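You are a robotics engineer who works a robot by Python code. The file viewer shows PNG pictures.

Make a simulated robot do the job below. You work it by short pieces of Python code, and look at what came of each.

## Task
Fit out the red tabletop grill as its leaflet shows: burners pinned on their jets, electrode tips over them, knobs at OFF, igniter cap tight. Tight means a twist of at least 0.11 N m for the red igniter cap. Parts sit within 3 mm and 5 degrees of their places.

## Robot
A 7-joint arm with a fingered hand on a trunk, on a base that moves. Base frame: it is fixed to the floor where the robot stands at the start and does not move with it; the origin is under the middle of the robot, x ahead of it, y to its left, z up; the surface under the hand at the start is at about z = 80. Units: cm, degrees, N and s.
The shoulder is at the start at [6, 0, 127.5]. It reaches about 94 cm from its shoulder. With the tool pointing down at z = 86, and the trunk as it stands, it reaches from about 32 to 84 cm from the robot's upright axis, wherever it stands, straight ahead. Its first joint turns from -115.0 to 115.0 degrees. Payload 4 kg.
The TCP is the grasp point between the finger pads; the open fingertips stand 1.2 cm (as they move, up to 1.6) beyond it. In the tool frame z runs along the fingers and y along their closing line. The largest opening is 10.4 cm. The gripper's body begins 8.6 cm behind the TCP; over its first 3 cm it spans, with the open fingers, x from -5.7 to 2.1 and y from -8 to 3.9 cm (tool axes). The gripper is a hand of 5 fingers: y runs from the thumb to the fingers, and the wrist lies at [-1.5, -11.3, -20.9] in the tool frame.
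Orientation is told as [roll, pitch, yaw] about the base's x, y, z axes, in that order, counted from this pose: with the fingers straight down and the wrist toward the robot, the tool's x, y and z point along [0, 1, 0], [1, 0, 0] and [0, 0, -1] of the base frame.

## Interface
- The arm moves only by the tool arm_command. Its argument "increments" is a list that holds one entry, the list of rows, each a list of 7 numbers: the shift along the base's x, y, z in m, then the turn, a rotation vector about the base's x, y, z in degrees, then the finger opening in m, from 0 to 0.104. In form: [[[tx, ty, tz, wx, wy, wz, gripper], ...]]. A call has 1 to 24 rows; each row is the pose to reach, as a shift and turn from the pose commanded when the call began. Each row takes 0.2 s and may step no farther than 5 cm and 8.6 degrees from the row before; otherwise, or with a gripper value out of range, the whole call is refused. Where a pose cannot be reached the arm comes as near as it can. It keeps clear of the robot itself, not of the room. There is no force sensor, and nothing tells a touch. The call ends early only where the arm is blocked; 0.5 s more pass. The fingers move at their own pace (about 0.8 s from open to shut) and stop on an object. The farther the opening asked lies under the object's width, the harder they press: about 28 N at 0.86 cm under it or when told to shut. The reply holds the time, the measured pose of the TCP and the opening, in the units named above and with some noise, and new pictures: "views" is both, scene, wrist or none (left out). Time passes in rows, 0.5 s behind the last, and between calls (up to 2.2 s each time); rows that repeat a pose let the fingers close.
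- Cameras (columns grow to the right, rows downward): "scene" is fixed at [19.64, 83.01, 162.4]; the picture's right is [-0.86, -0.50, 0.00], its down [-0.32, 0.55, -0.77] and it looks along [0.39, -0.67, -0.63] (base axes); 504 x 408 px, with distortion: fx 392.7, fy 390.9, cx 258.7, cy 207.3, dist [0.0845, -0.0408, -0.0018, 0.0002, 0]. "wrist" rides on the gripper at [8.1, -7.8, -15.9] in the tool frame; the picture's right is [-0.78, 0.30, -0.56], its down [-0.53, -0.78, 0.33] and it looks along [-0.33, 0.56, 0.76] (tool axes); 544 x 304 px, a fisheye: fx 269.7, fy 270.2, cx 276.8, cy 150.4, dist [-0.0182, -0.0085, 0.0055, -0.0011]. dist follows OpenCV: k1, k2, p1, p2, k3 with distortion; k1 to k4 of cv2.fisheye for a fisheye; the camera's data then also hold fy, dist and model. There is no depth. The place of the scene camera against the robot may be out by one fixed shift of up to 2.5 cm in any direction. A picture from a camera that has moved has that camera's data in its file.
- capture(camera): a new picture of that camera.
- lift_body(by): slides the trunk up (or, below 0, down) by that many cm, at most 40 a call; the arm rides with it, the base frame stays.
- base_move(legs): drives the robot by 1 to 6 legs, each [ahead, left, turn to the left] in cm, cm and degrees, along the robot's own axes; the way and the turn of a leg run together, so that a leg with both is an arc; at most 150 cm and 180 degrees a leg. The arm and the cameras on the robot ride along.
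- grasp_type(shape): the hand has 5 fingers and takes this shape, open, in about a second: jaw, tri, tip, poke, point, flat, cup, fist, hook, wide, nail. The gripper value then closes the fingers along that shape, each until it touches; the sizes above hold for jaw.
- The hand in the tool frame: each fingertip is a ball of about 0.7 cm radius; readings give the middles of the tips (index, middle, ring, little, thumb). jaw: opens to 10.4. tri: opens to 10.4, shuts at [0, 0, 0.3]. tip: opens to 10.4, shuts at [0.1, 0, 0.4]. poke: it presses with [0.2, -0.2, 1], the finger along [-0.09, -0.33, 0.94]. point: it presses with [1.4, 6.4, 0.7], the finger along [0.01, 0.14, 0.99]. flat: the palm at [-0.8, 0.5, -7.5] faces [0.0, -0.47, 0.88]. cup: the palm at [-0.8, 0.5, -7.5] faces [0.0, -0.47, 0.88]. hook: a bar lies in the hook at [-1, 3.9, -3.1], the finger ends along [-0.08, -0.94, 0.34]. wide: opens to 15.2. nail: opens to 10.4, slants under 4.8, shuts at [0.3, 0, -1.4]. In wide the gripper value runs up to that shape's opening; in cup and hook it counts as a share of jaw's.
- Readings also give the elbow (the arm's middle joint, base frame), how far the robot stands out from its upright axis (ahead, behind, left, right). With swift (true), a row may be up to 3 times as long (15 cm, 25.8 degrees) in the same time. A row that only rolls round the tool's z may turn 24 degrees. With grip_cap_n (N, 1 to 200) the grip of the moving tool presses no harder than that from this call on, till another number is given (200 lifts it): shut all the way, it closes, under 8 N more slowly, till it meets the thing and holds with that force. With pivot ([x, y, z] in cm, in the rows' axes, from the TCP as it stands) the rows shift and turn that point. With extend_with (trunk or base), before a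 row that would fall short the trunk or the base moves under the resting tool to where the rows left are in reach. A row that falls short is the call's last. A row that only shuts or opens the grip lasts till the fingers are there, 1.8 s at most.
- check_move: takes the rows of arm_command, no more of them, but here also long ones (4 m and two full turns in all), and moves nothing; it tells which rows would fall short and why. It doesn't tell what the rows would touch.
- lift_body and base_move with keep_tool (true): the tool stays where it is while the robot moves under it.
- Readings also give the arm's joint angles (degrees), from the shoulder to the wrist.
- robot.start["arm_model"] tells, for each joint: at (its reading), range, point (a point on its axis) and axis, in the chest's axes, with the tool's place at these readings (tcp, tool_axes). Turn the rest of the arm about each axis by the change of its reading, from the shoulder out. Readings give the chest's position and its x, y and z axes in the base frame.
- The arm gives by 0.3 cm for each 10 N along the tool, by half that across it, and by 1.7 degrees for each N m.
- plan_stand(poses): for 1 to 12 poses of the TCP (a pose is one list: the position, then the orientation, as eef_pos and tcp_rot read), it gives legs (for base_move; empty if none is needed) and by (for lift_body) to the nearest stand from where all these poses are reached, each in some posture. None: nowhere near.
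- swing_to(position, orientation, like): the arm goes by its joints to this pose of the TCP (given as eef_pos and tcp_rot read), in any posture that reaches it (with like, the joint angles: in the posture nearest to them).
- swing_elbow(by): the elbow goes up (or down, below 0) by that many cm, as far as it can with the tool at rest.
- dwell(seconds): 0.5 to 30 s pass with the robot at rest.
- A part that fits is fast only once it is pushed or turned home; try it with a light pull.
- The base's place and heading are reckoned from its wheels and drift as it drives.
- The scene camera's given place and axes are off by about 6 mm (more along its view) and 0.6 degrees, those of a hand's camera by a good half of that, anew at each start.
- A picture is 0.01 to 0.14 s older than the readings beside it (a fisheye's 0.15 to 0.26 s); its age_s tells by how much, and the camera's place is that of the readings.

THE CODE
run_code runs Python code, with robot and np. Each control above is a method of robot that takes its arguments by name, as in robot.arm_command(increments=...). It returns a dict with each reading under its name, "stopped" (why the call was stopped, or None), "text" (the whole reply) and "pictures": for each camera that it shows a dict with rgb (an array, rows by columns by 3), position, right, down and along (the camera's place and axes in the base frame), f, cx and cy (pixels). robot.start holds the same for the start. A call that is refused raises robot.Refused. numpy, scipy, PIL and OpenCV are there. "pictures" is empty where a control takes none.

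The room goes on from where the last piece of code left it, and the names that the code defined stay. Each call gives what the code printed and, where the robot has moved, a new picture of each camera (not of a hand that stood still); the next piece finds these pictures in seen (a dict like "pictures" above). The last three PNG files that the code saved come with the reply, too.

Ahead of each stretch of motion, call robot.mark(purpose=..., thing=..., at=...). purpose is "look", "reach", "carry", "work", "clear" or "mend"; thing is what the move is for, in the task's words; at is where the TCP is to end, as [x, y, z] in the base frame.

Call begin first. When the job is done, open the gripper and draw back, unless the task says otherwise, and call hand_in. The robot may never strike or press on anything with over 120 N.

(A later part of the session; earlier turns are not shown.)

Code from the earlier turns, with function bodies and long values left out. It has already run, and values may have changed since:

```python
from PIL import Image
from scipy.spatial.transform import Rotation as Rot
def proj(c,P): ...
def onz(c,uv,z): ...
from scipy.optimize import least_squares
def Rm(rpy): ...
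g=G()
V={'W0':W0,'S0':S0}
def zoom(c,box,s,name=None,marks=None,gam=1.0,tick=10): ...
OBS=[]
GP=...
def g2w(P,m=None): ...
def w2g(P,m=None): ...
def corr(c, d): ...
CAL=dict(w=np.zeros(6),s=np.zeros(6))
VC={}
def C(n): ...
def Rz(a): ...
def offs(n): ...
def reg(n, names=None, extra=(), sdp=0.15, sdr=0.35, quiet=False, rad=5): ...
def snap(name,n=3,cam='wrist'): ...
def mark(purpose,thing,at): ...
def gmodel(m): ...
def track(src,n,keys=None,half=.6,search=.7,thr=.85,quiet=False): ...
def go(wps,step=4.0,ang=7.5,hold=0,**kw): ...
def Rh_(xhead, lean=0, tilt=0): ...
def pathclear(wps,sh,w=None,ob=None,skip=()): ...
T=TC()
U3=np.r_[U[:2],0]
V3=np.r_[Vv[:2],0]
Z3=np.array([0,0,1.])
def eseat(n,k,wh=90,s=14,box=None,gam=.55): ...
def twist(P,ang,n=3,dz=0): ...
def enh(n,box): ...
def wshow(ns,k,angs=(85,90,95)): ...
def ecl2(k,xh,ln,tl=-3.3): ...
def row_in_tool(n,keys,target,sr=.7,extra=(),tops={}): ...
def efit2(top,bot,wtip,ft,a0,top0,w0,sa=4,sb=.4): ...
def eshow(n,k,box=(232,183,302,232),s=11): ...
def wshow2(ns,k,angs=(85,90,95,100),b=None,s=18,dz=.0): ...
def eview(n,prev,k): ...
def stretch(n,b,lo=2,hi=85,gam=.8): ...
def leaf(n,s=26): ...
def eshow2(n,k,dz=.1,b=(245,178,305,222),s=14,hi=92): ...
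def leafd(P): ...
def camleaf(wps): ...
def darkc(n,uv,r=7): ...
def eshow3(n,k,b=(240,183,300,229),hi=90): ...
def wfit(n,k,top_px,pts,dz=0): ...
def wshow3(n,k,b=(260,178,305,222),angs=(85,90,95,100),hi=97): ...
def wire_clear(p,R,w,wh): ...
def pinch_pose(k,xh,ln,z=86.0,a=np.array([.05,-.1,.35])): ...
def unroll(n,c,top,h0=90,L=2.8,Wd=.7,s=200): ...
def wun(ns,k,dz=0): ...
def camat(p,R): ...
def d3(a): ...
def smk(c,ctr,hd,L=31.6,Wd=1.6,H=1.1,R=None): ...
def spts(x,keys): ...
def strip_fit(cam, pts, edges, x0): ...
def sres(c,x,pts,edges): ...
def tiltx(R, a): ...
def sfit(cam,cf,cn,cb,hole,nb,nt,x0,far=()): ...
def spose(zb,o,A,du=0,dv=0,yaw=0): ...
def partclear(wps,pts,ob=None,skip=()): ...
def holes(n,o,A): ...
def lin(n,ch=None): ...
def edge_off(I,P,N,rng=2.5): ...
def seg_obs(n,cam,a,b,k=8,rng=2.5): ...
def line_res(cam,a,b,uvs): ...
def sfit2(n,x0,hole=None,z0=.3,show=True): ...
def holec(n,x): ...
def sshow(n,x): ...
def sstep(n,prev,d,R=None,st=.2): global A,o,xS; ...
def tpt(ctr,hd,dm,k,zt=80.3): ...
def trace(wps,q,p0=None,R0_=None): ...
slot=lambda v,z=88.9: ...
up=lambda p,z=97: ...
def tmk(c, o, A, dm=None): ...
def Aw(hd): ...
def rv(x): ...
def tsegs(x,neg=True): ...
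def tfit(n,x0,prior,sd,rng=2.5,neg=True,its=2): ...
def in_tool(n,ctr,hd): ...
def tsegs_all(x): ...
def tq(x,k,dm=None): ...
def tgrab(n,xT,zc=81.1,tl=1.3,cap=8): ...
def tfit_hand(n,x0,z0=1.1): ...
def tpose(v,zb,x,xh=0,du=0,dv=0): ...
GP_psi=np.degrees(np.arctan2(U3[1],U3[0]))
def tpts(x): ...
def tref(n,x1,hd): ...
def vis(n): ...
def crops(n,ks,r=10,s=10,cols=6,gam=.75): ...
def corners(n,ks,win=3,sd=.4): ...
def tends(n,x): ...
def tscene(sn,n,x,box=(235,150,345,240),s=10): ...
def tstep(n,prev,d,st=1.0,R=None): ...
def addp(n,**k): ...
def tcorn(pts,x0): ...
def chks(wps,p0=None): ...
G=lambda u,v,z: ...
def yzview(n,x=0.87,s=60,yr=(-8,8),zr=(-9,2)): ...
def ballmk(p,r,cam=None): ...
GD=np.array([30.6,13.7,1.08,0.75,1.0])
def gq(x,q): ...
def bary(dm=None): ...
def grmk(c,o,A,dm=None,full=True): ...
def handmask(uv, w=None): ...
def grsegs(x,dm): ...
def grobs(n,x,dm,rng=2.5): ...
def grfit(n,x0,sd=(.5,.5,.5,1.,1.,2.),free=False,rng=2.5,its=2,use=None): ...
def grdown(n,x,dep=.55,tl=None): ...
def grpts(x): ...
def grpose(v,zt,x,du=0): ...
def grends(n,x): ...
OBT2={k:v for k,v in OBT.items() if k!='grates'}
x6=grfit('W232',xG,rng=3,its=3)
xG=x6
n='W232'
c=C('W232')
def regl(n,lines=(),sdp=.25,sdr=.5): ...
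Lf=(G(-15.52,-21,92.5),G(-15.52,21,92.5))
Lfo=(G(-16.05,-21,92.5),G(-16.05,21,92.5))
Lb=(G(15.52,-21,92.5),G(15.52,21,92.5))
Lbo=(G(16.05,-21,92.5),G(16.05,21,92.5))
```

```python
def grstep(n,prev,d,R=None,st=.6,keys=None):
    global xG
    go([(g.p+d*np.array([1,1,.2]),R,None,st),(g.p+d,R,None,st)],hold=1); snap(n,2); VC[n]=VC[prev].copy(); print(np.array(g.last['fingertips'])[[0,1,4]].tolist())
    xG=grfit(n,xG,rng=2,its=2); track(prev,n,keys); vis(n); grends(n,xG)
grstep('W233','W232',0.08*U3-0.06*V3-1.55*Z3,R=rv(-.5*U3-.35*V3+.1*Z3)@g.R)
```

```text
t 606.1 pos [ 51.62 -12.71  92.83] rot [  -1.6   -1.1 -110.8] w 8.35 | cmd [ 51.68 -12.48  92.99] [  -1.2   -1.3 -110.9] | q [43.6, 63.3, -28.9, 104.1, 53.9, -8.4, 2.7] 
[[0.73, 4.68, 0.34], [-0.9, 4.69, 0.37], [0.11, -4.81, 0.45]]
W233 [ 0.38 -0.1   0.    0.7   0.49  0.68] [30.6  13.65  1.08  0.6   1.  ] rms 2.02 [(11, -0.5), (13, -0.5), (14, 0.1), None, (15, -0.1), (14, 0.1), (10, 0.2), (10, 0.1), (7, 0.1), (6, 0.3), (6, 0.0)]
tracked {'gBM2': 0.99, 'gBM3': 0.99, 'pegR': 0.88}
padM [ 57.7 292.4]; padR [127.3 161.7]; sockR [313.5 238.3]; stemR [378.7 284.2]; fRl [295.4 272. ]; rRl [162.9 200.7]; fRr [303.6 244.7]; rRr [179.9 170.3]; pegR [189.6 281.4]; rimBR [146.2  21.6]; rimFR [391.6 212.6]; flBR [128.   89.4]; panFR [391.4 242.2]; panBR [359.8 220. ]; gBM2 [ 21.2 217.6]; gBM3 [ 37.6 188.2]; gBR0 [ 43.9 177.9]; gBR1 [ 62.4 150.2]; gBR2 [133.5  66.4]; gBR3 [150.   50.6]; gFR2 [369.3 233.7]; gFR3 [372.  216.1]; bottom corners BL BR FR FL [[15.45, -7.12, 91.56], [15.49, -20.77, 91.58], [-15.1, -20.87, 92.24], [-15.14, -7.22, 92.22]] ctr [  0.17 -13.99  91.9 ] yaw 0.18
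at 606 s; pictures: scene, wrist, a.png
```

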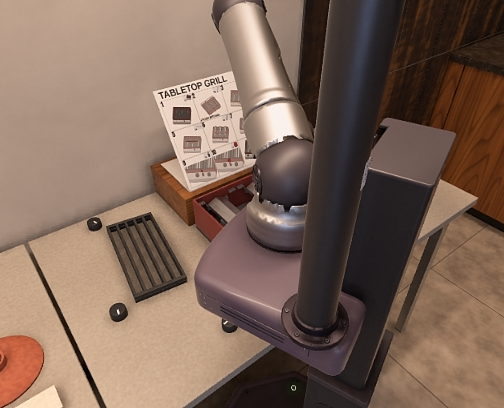

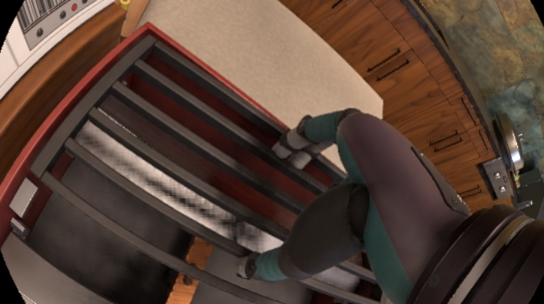

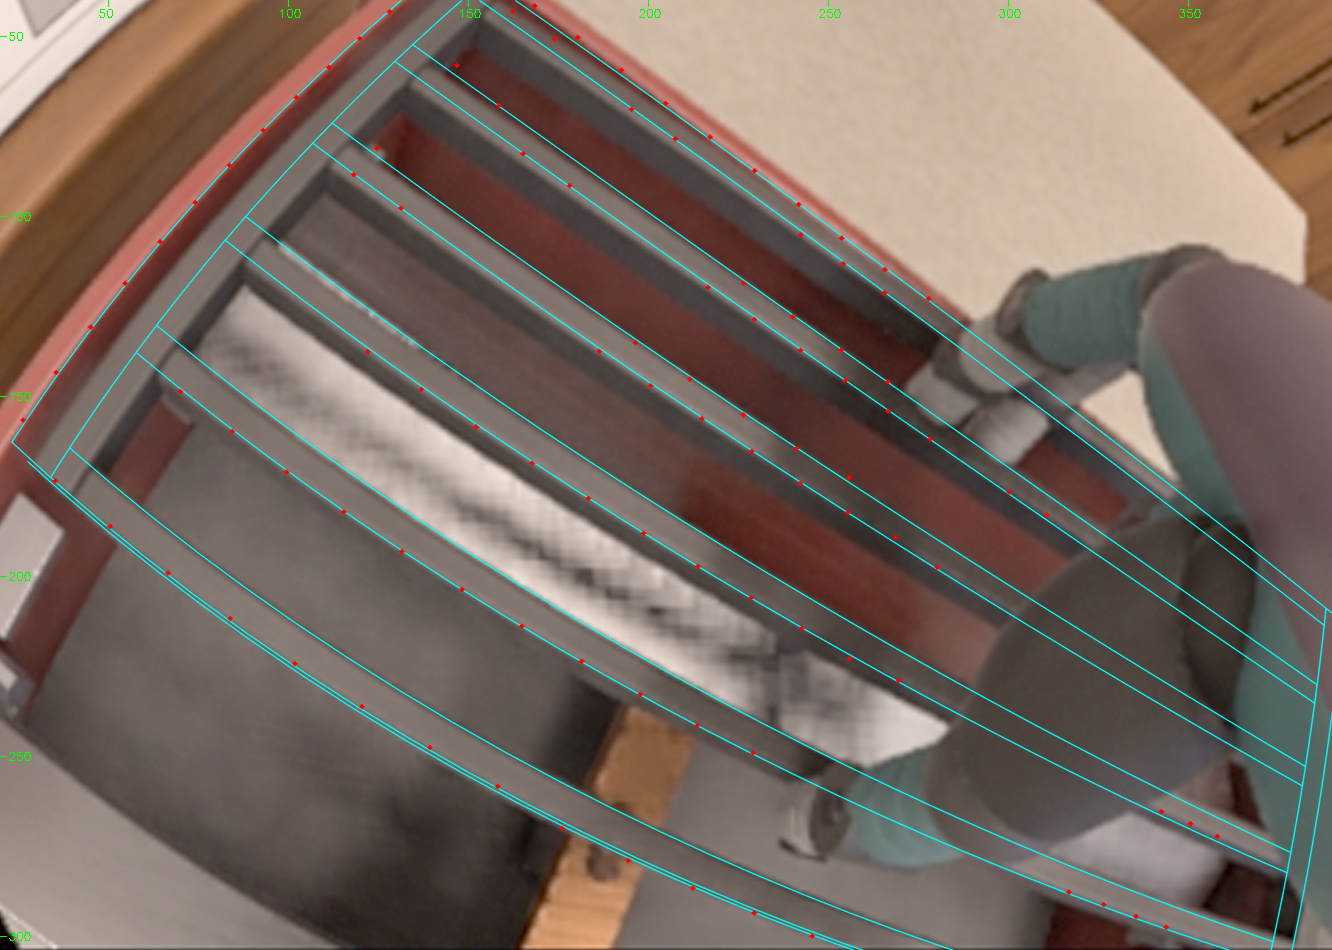

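```python
x=grfit('W233',np.array([0.05,-.12,-.15,1.07,-1.3,.55]),rng=2.0,its=3)
zoom(V['W233'],(320,244,400,304),12,'b.png',gam=.6,tick=5,marks=grmk(T,x[:3],rv(x[3:]))+[(proj(C('W233'),np.linspace(*L_,100)),(255,255,0)) for L_ in(Lf,Lfo)]);
zoom(V['W233'],(0,10,200,240),5,'c.png',gam=.6,tick=20,marks=[(proj(C('W233'),np.linspace(*L_,100)),(255,255,0)) for L_ in(Lb,Lbo)]);
grends('W233',x)
```

```text
W233 [-0.   -0.1  -0.08  0.74 -1.62  0.93] [30.6  13.65  1.08  0.6   1.  ] rms 0.69 [(7, -0.0), (9, -0.0), (14, -0.1), None, (16, 0.1), (15, -0.0), (13, -0.1), (13, 0.0), (10, 0.2), (10, 0.1), (9, -0.0)]
bottom corners BL BR FR FL [[15.04, -7.19, 91.09], [15.02, -20.84, 91.1], [-15.52, -20.8, 92.89], [-15.5, -7.15, 92.88]] ctr [ -0.24 -14.    91.99] yaw -0.08
at 606 s; pictures: a.png, b.png, c.png
```

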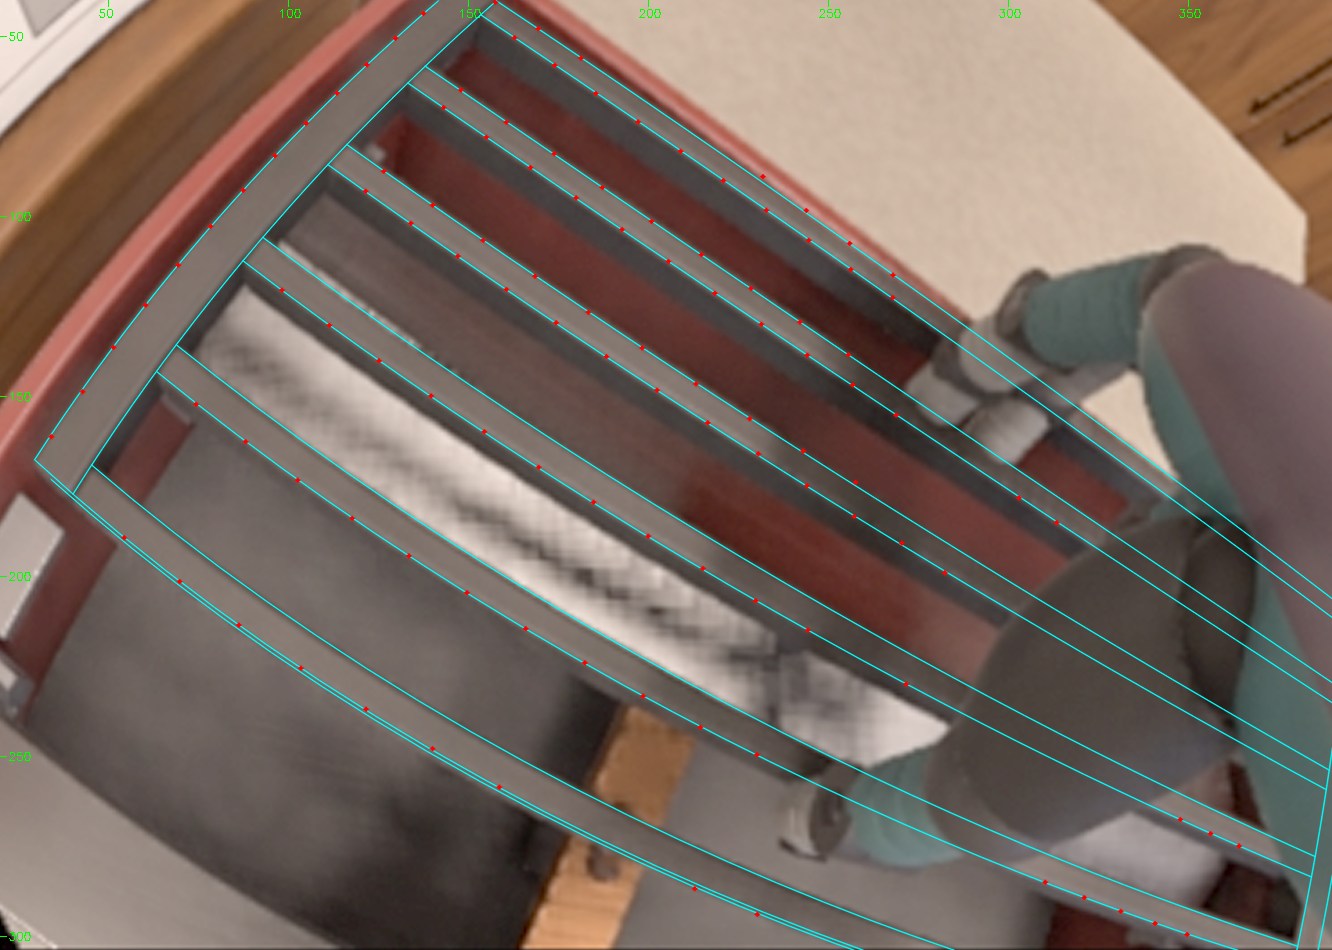

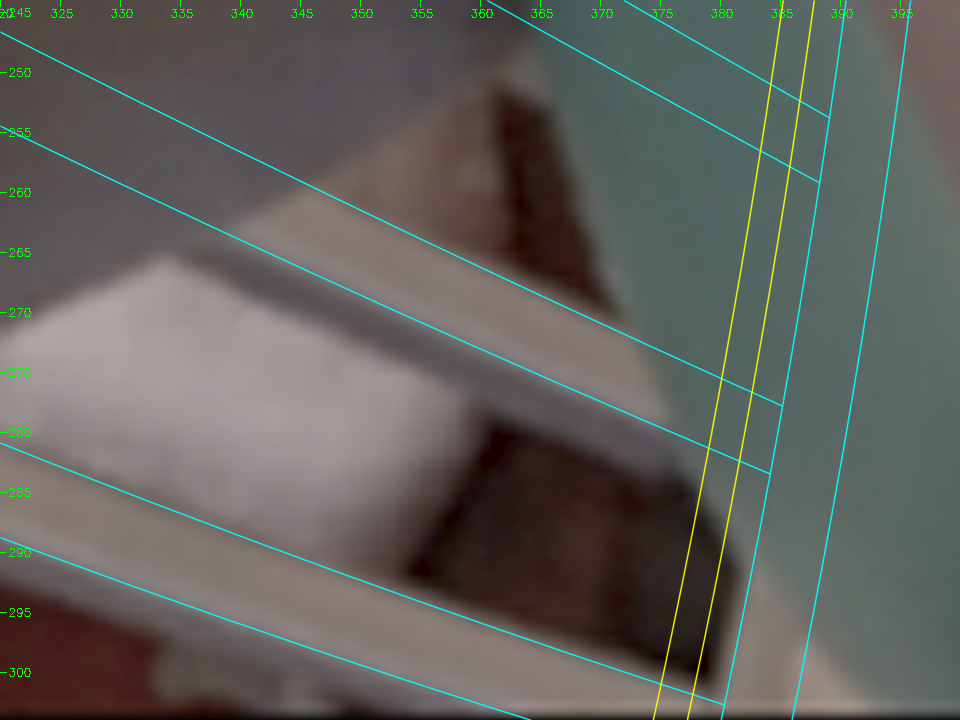

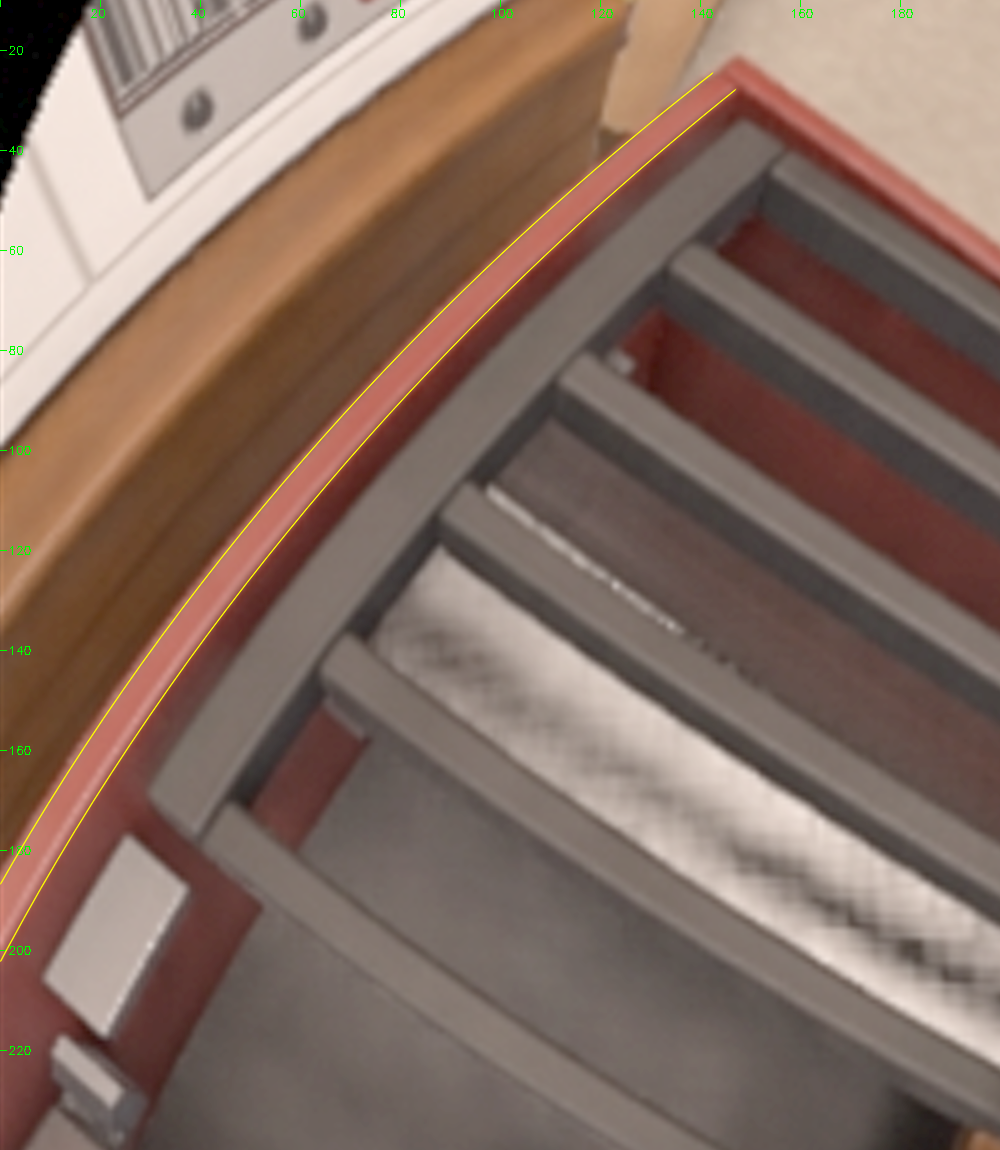

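```python
xG=x
mark('mend','grate',G(0,-14,91.8))
p1=g.p+0.3*U3+0.08*V3+0.25*Z3; R2=rv(-2.3*V3)@g.R
go([(p1,None,None,.25),(p1,None,None,.25),(p1-0.55*Z3,R2,None,.2)],hold=1); snap('W234',2); VC['W234']=VC['W233'].copy(); print(np.array(g.last['fingertips'])[[0,1,4]].tolist())
x=grfit('W234',xG,rng=2.5,its=3); track('W232','W234',['gBM2','gBM3']); vis('W234'); grends('W234',x)
zoom(V['W234'],(320,244,400,304),12,'b.png',gam=.6,tick=5,marks=grmk(T,x[:3],rv(x[3:]))+[(proj(C('W234'),np.linspace(*L_,100)),(255,255,0)) for L_ in(Lf,Lfo)]);
```

```text
t 608.9 pos [ 52.02 -12.47  92.57] rot [   0.8   -1.3 -111.2] w 8.36 | cmd [ 51.99 -12.52  92.69] [   1.1   -1.3 -111. ] | q [48.2, 61.6, -23.2, 105.1, 50.1, -13.1, 4.4] 
[[0.92, 4.79, 0.45], [-0.9, 4.69, 0.37], [0.01, -4.79, 0.42]]
W234 [ 0.1  -0.13 -0.12  1.16 -1.09  0.51] [30.6  13.65  1.08  0.6   1.  ] rms 0.82 [(1, -2.1), (12, -0.1), (14, 0.0), None, (15, -0.1), (16, -0.0), (13, -0.0), (13, -0.1), (10, -0.0), (10, 0.2), (10, 0.0)]
tracked {'gBM2': 0.99, 'gBM3': 0.94}
padM [ 63.9 294.2]; padR [132.  164.3]; sockR [320.5 237.6]; stemR [387.2 282.5]; fRl [302.5 271.5]; rRl [167.7 201.9]; fRr [310.4 244. ]; rRr [184.2 171.6]; pegR [194.9 281.5]; rimBR [146.7  25.4]; rimFR [398.3 209.6]; flBR [131.6  93.4]; panFR [399.5 240.1]; panBR [366.8 218.1]; gBM2 [ 26.2 218.7]; gBM3 [ 42.3 189.8]; gBR0 [ 48.4 179.7]; gBR1 [ 66.4 152.4]; gBR2 [135.4  69.6]; gBR3 [151.4  53.8]; gFR2 [376.2 231.3]; gFR3 [378.6 213.5]; bottom corners BL BR FR FL [[15.3, -6.91, 91.75], [15.34, -20.56, 91.68], [-15.26, -20.64, 91.89], [-15.29, -6.99, 91.95]] ctr [  0.02 -13.78  91.82] yaw 0.16
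at 609 s; pictures: scene, wrist, a.png, b.png
```

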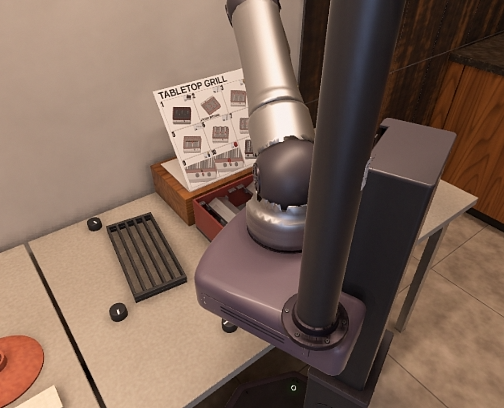

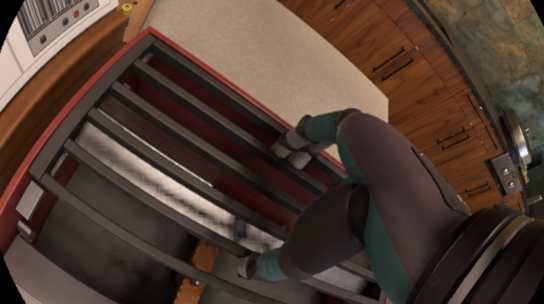

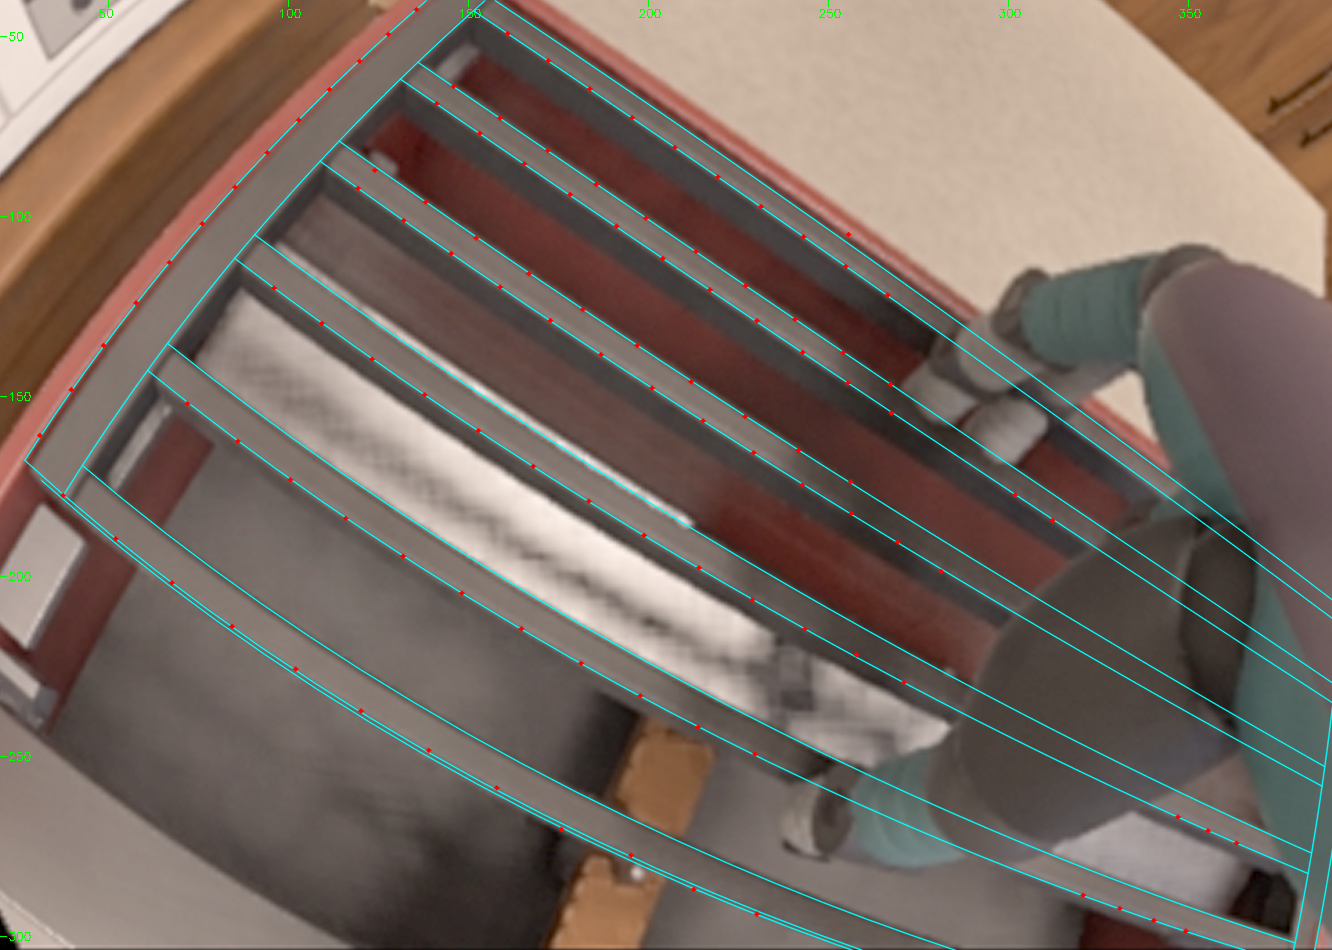

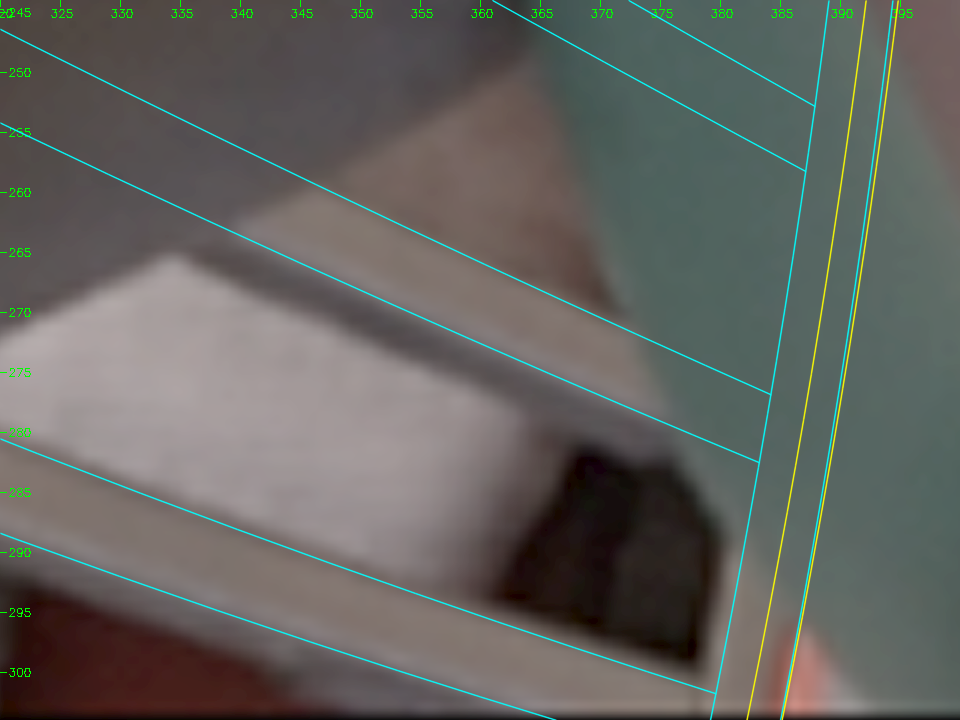

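```python
xG=x
Lr=(G(-15.5,-20.94,92.5),G(15.5,-20.94,92.5)); Lro=(G(-16,-21.5,92.5),G(16,-21.5,92.5)); Ll=(G(-15.5,20.94,92.5),G(15.5,20.94,92.5)); Llo=(G(-16,21.5,92.5),G(16,21.5,92.5))
def edgel(n,a,b,k=10,rng=2.5):
    u=seg_obs(n,C(n),a,b,k,rng); u=u[~handmask(u)&(u[:,0]>3)&(u[:,1]>3)&(u[:,1]<301)]; return (a,b,u)
n='W234'
ls=[edgel(n,G(15,-21.5,92.5),G(0,-21.5,92.5)),edgel(n,G(16.05,-20,92.5),G(16.05,-5,92.5))]
regl(n,ls); E=grends(n,xG)
zoom(V[n],(0,10,300,240),4.4,'a.png',gam=.6,tick=20,marks=[(proj(C(n),np.linspace(*L_,100)),(255,255,0)) for L_ in(Lb,Lbo,Lr,Lro)]);
```

```text
W234 reg [-0.21  0.09  0.05 -0.14 -0.    0.16] res {'gBM2': [-0.2, -0.2], 'gBM3': [-0.2, 0.1]} [[0.1, 0.0, -0.1, -0.1, 0.1, 0.1, 0.0, 0.1, -0.1], [0.2, 0.1, -0.1, -0.2, 0.1, -0.1, 0.2, 0.2, 0.2, 0.3]] offs [ 0.14 -0.23  0.13] [-0.29 -0.26  0.23]
bottom corners BL BR FR FL [[15.5, -6.89, 91.5], [15.53, -20.54, 91.5], [-15.07, -20.59, 91.7], [-15.1, -6.94, 91.7]] ctr [  0.22 -13.74  91.6 ] yaw 0.1
at 609 s; pictures: a.png
```

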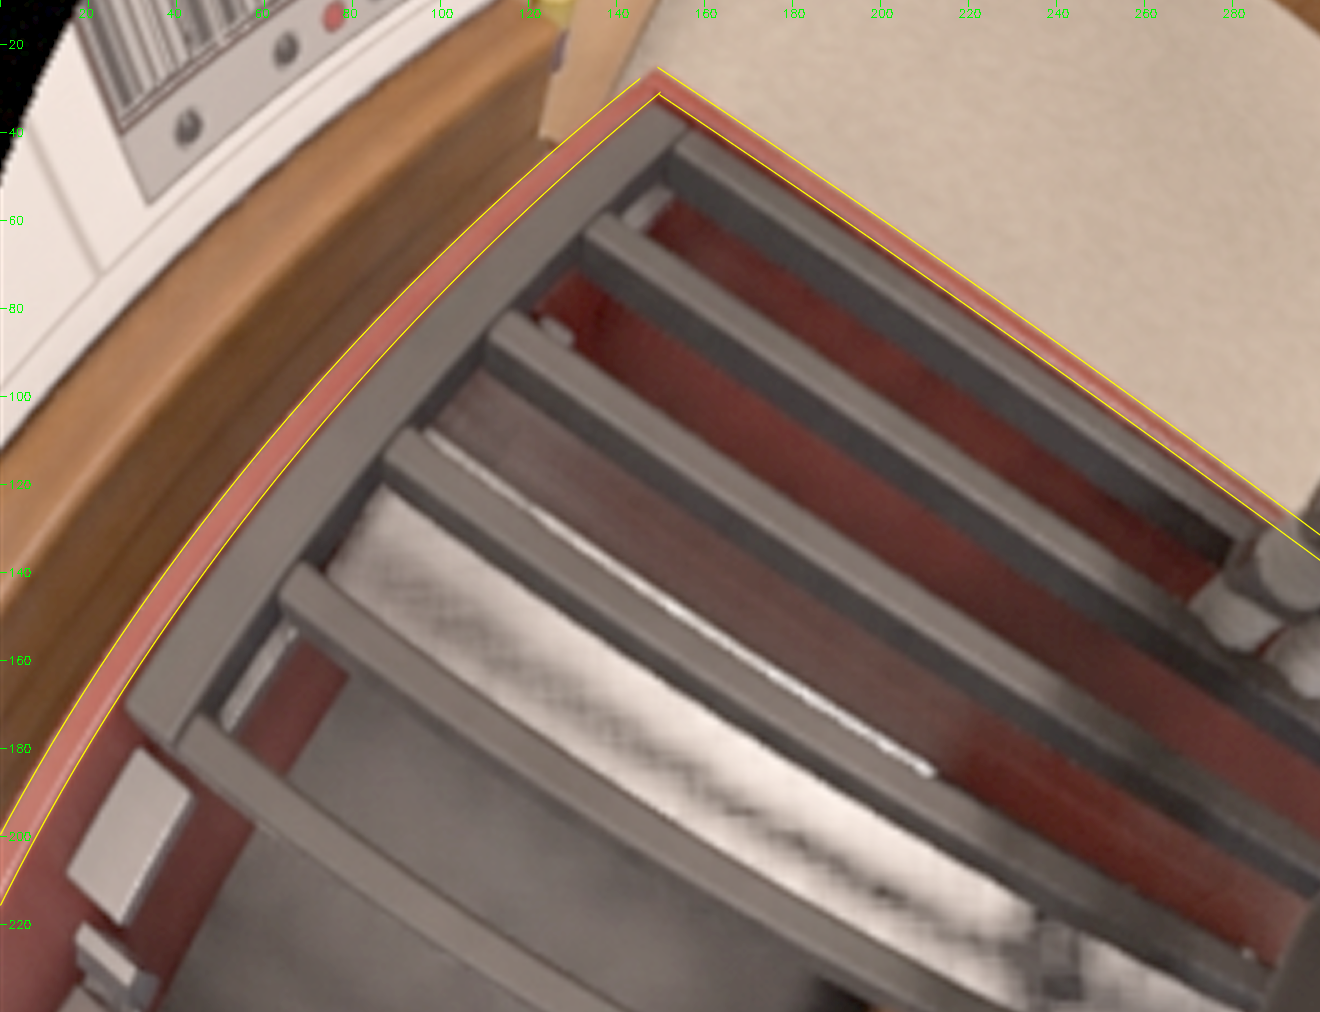

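```python
mark('carry','grate',G(0,-14,91.8))
def grlook(n,prev,ls=None,keys=None):
    global xG
    snap(n,2); VC[n]=VC[prev].copy(); print(np.array(g.last['fingertips'])[[0,1,4]].tolist())
    xG=grfit(n,xG,rng=2,its=3); track(prev,n,keys); regl(n,[edgel(n,*l) for l in ls]); E=grends(n,xG); return E
LSR=[(G(15,-21.5,92.5),G(0,-21.5,92.5)),(G(16.05,-20,92.5),G(16.05,-5,92.5))]
d=-0.15*U3-0.22*V3
go([(g.p+d-0.15*Z3,rv(-.2*V3)@g.R,None,.3),(g.p+d-0.8*Z3,None,None,.25)],hold=1)
E=grlook('W235','W234',LSR)
```

```text
t 610.6 pos [ 51.94 -12.64  92.05] rot [   0.9   -1.3 -111.2] w 8.34 | cmd [ 51.77 -12.67  91.89] [   1.3   -1.3 -111. ] | q [48.9, 62.5, -22.7, 104.3, 49.8, -13.3, 4.6] 
[[0.9, 4.57, 0.36], [-0.93, 4.59, 0.43], [0.01, -4.79, 0.42]]
W235 [ 0.13 -0.13 -0.12  1.18 -1.21  0.59] [30.6  13.65  1.08  0.6   1.  ] rms 0.68 [(10, -0.1), (12, -0.1), None, None, (16, -0.0), (16, -0.0), (13, -0.0), (14, -0.0), (10, 0.1), (10, 0.2), (10, -0.1)]
tracked {'gBM2': 0.99, 'gBM3': 0.96}
W235 reg [-0.17  0.17 -0.   -0.09  0.07  0.03] res {'gBM2': [-0.1, -0.2], 'gBM3': [-0.4, 0.1]} [[-0.0, -0.0, 0.1, 0.1, -0.1, -0.0, 0.0, 0.1], [0.1, -0.1, -0.2, 0.1, 0.0, 0.1, 0.0, 0.3, 0.4]] offs [-0.01 -0.25 -0.14] [-0.27 -0.47  0.37]
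bottom corners BL BR FR FL [[15.54, -7.08, 90.93], [15.52, -20.73, 90.95], [-15.08, -20.68, 91.2], [-15.06, -7.03, 91.19]] ctr [  0.23 -13.88  91.07] yaw -0.11
at 611 s; pictures: scene, wrist, a.png
```

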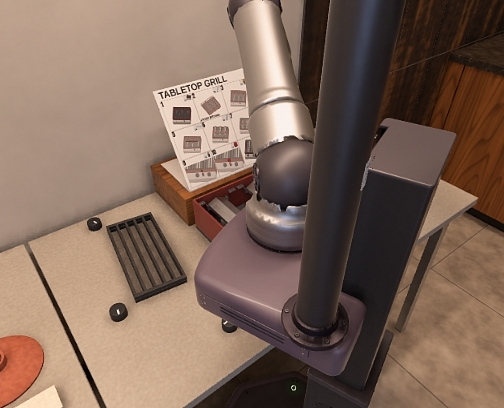

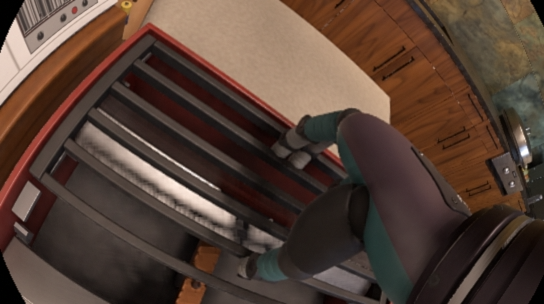

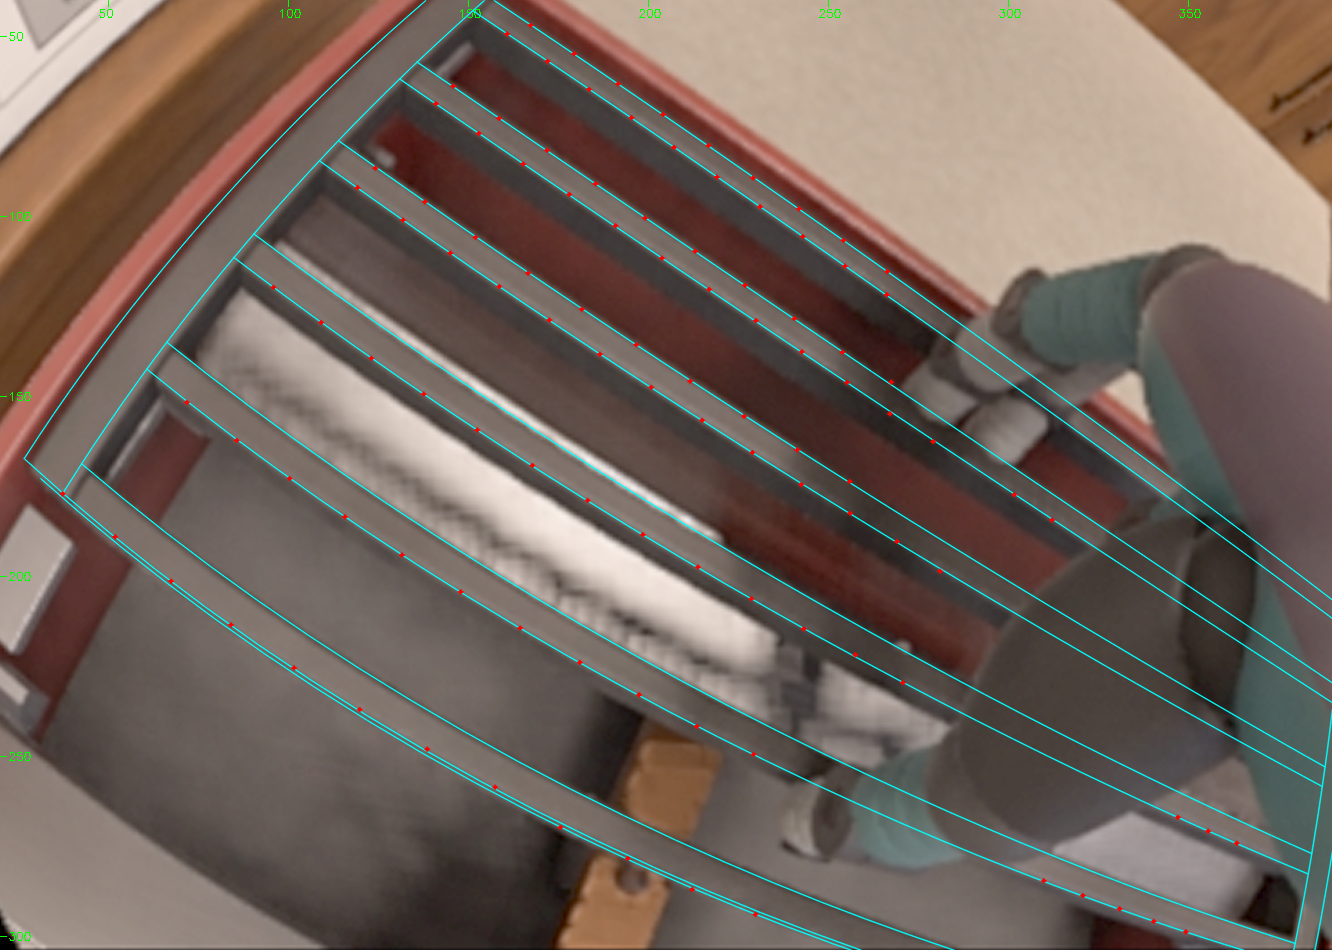

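```python
n='W235'
def wl(a,b,n=n,col=(255,255,0)): return (proj(C(n),np.linspace(a,b,100)),col)
mk=[wl(G(15.52,-21,z),G(15.52,21,z)) for z in(92.5,92.0)]+[wl(G(u,-21,92.0),G(u,21,92.0),col=(255,0,255)) for u in(15.3,14.3)]
Image.fromarray(np.hstack([zoom(V[n],(15,140,75,200),11,gam=.6,tick=5,marks=m) for m in(None,mk)])).save('a.png')
Image.fromarray(np.hstack([zoom(V[n],(120,20,180,80),11,gam=.6,tick=5,marks=m) for m in(None,mk)])).save('b.png')
mk=[wl(G(u,-21,92.5),G(u,21,92.5)) for u in(-15.52,-16.05)]+[wl(G(u,-21,92.0),G(u,21,92.0),col=(255,0,255)) for u in(-15.3,-14.3)]
Image.fromarray(np.hstack([zoom(V[n],(360,264,400,304),16,gam=.6,tick=5,marks=m) for m in(None,mk)])).save('c.png')
```

```text
at 611 s; pictures: a.png, b.png, c.png
```

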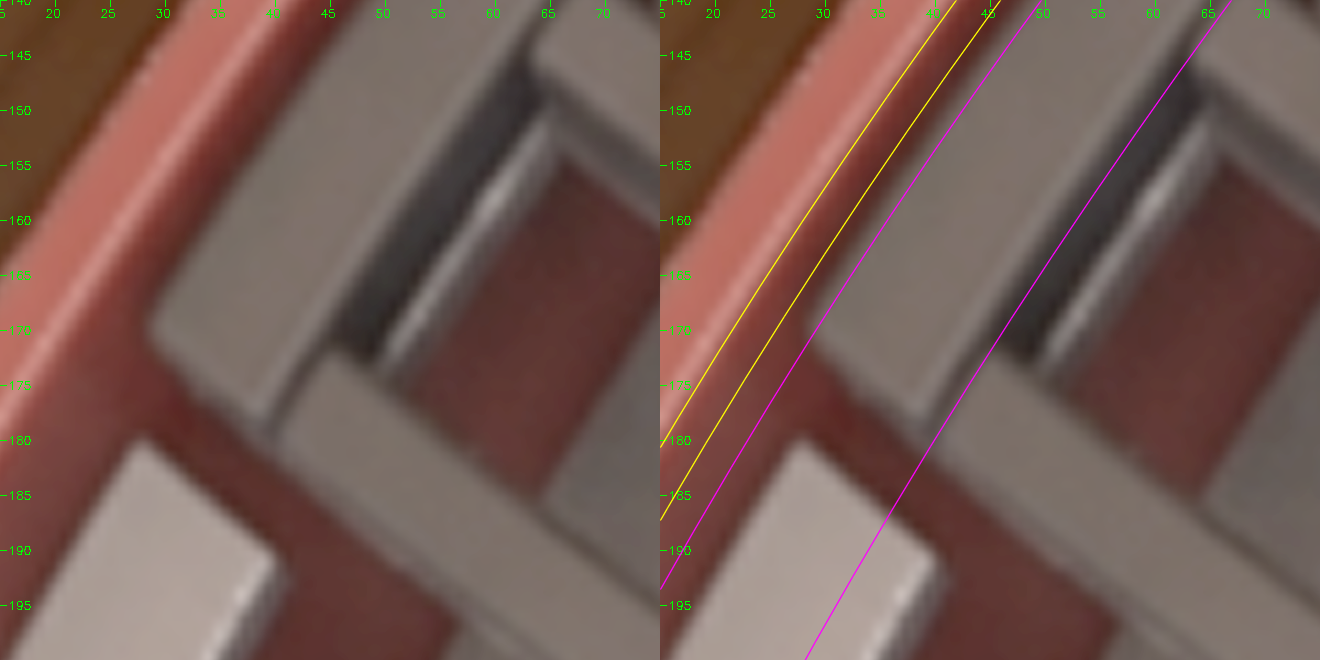

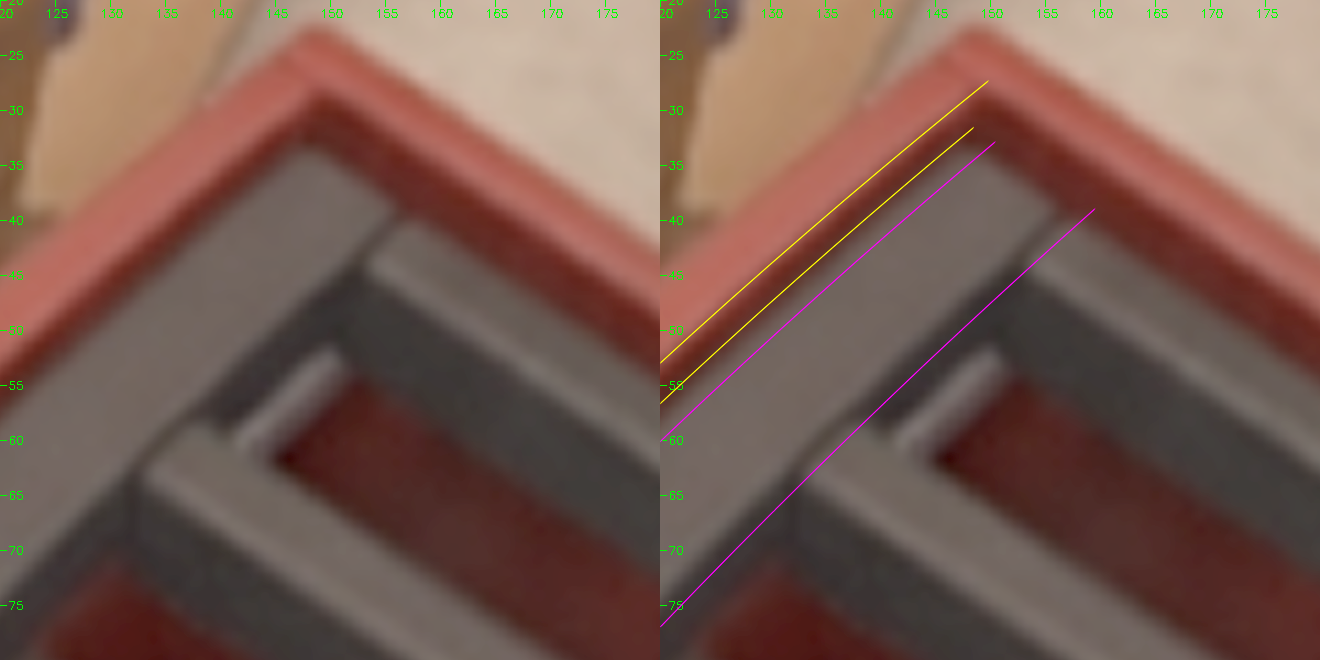

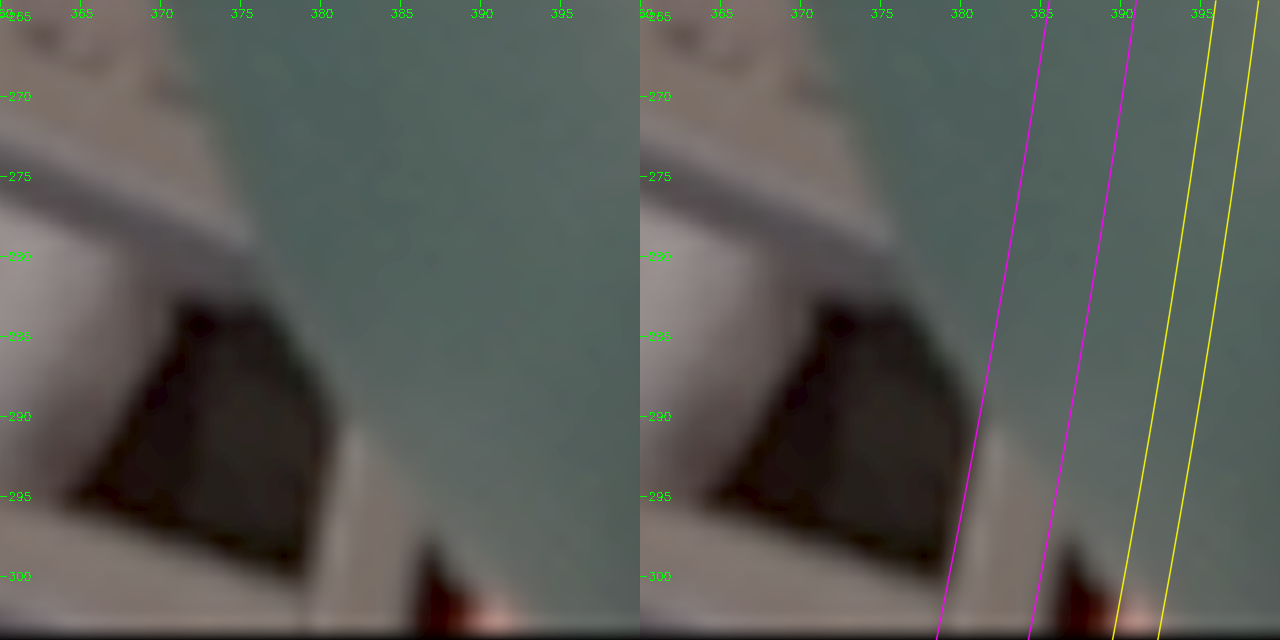

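```python
GD[0]=30.75; GD[1]=13.7
mark('clear','grate',g.p+4*Z3)
go([(g.p-0.1*Z3,None,None)],hold=0) if False else None
go([(g.p-0.08*Z3,None,8.8)],hold=2); print(np.array(g.last['fingertips'])[[0,1,4]].tolist())
go([(g.p+1.6*Z3+.1*U3,None,None,.8),(g.p+4.5*Z3+2*V3,Rh_(0),None,2)],hold=1)
snap('W236',2); n='W236'; VC[n]=VC['W235'].copy(); track('W232',n,['gBM2','gBM3']); regl(n,[edgel(n,*l) for l in LSR]+[edgel(n,G(-15.52,-14,92.5),G(-15.52,-4,92.5),8,1.5)])
x=grfit(n,in_tool(n,G(0,-13.9,91.98),GP_psi),rng=2,its=3); grends(n,x);
```

```text
t 612.5 pos [ 51.86 -12.79  91.81] rot [   1.    -1.2 -111. ] w 8.85 | cmd [ 51.77 -12.67  91.81] [   1.3   -1.3 -111. ] | q [49.5, 62.8, -22.1, 104.1, 49.1, -13.9, 4.8] 
[[0.77, 4.84, 0.42], [-0.71, 4.79, 0.4], [-0.12, -5.09, 0.38]]
t 614.3 pos [ 52.55 -10.82  96.29] rot [   0.    -0.1 -111.8] w 8.81 | cmd [ 52.51 -10.81  96.31] [   0.     0.  -111.8] | q [39.5, 57.6, -31.8, 108.9, 55.4, -5.5, 2.7] 
tracked {'gBM2': 0.91, 'gBM3': 0.99}
W236 reg [-0.26  0.08  0.1  -0.21  0.01  0.02] res {'gBM2': [0.4, -0.9], 'gBM3': [-0.5, 0.6]} [[0.1, 0.1, 0.1, -0.0, -0.1, -0.0, -0.1, -0.1, -0.2], [0.2, -0.3, -0.2, -0.1, -0.1, 0.1, 0.0, 0.1, 0.2, 0.1], [0.1, 0.1]] offs [ 0.03 -0.21  0.19] [-0.16 -0.25  0.03]
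W236 [-0.02  1.97  4.21 -0.41  0.05 -0.19] [30.75 13.7   1.08  0.6   1.  ] rms 0.54 [(12, 0.1), (11, 0.0), (11, 0.0), (10, -0.0), (16, 0.0), (16, -0.1), (15, -0.1), (17, -0.1), (12, 0.0), (10, 0.0), (10, -0.0)]
bottom corners BL BR FR FL [[15.39, -7.15, 90.72], [15.43, -20.85, 90.81], [-15.32, -20.93, 90.94], [-15.36, -7.23, 90.85]] ctr [  0.03 -14.04  90.83] yaw 0.16
at 614 s; pictures: scene, wrist, a.png
```

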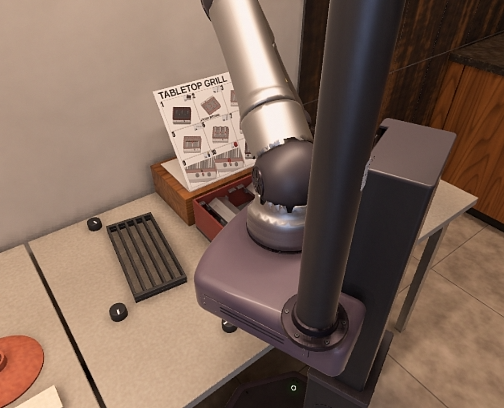

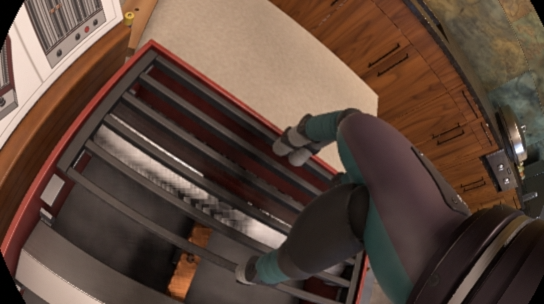

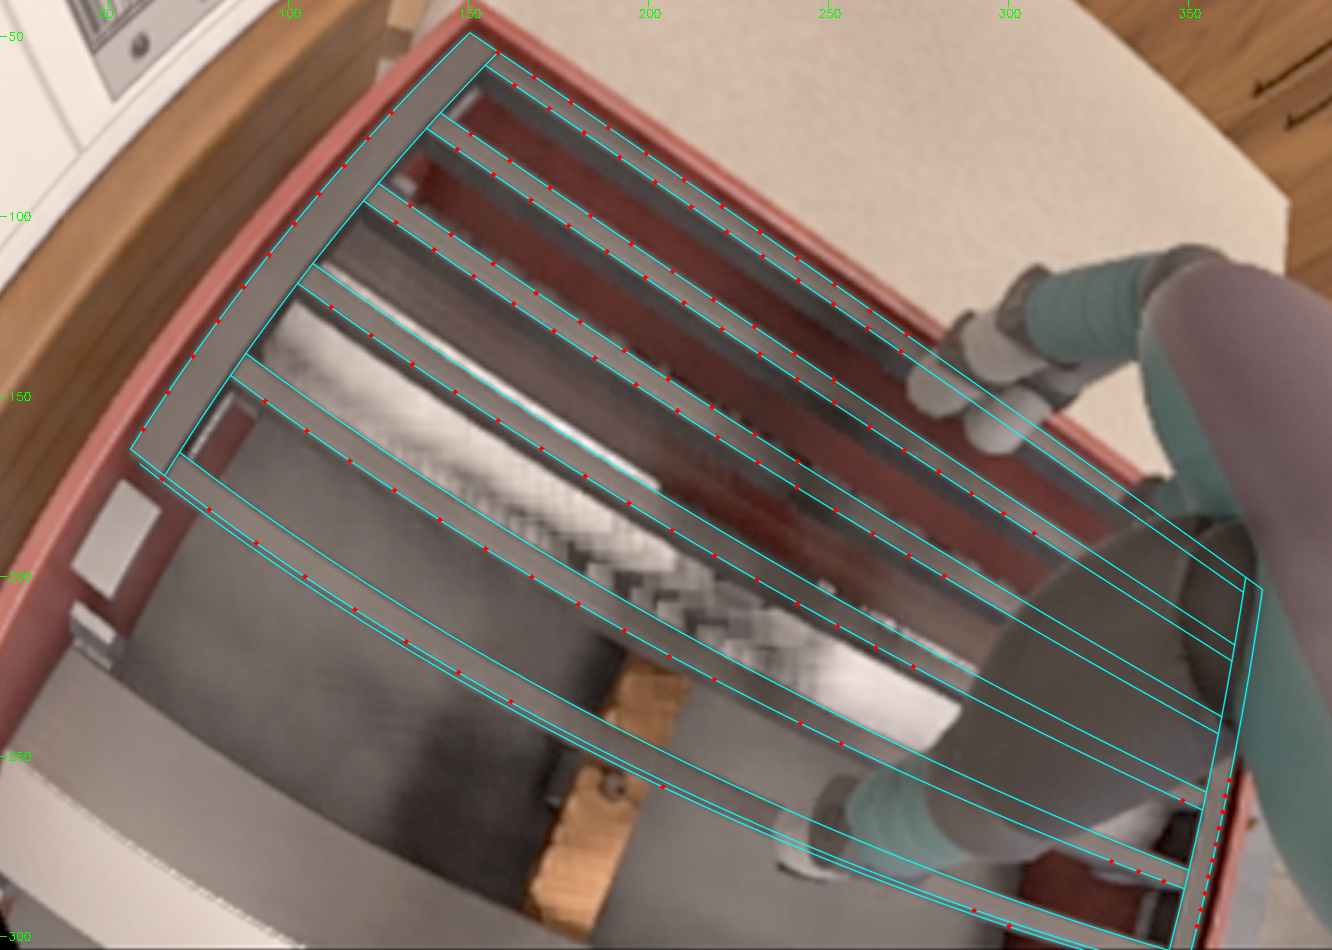

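```python
RG2=Rm([0.1,-1.1,-120.2]); pS=np.array([86.08,30.11,82.47])
mark('reach','grate',pS)
wps=[(G(0,0,97),None,None,4.5),(G(3,20,97.5),None,None,5),(G(9,31,95.5),Rz(-4)@g.R,None,4.5),(pS+6*Z3-.8*V3,RG2,None,4),(pS+3*Z3,RG2,None,2)]
pathclear(wps,'tri',ob=OBT2)
go(wps,hold=1); snap('W237',2); print(np.array(g.last['fingertips'])[[0,1,4]].tolist())
xG=grfit('W237',np.array([0,0,2.85,.5,0,0.2]),rng=3,its=3)
```

```text
min clear 2.64 ('index', 'left') row 9 of 17
t 618.9 pos [86.2  30.05 85.41] rot [   0.    -1.  -120.2] w 8.81 | cmd [86.08 30.11 85.47] [   0.1   -1.1 -120.2] | q [-41.8, 100.0, -64.8, 74.4, 51.5, 65.7, 103.1] 
[[0.82, 5.09, 0.37], [-0.94, 5.09, 0.38], [-0.04, -5.28, 0.31]]
W237 [ 0.12 -0.04  3.05  0.35 -0.2   0.16] [30.75 13.7   1.08  0.6   1.  ] rms 1.21 [(12, -0.1), (7, -0.1), (14, 0.0), (5, -0.0), (16, 0.0), (17, -0.1), (16, -0.1), (16, -0.1), (13, 0.1), (10, 0.1), (9, 0.9)]
at 619 s; pictures: scene, wrist, a.png
```

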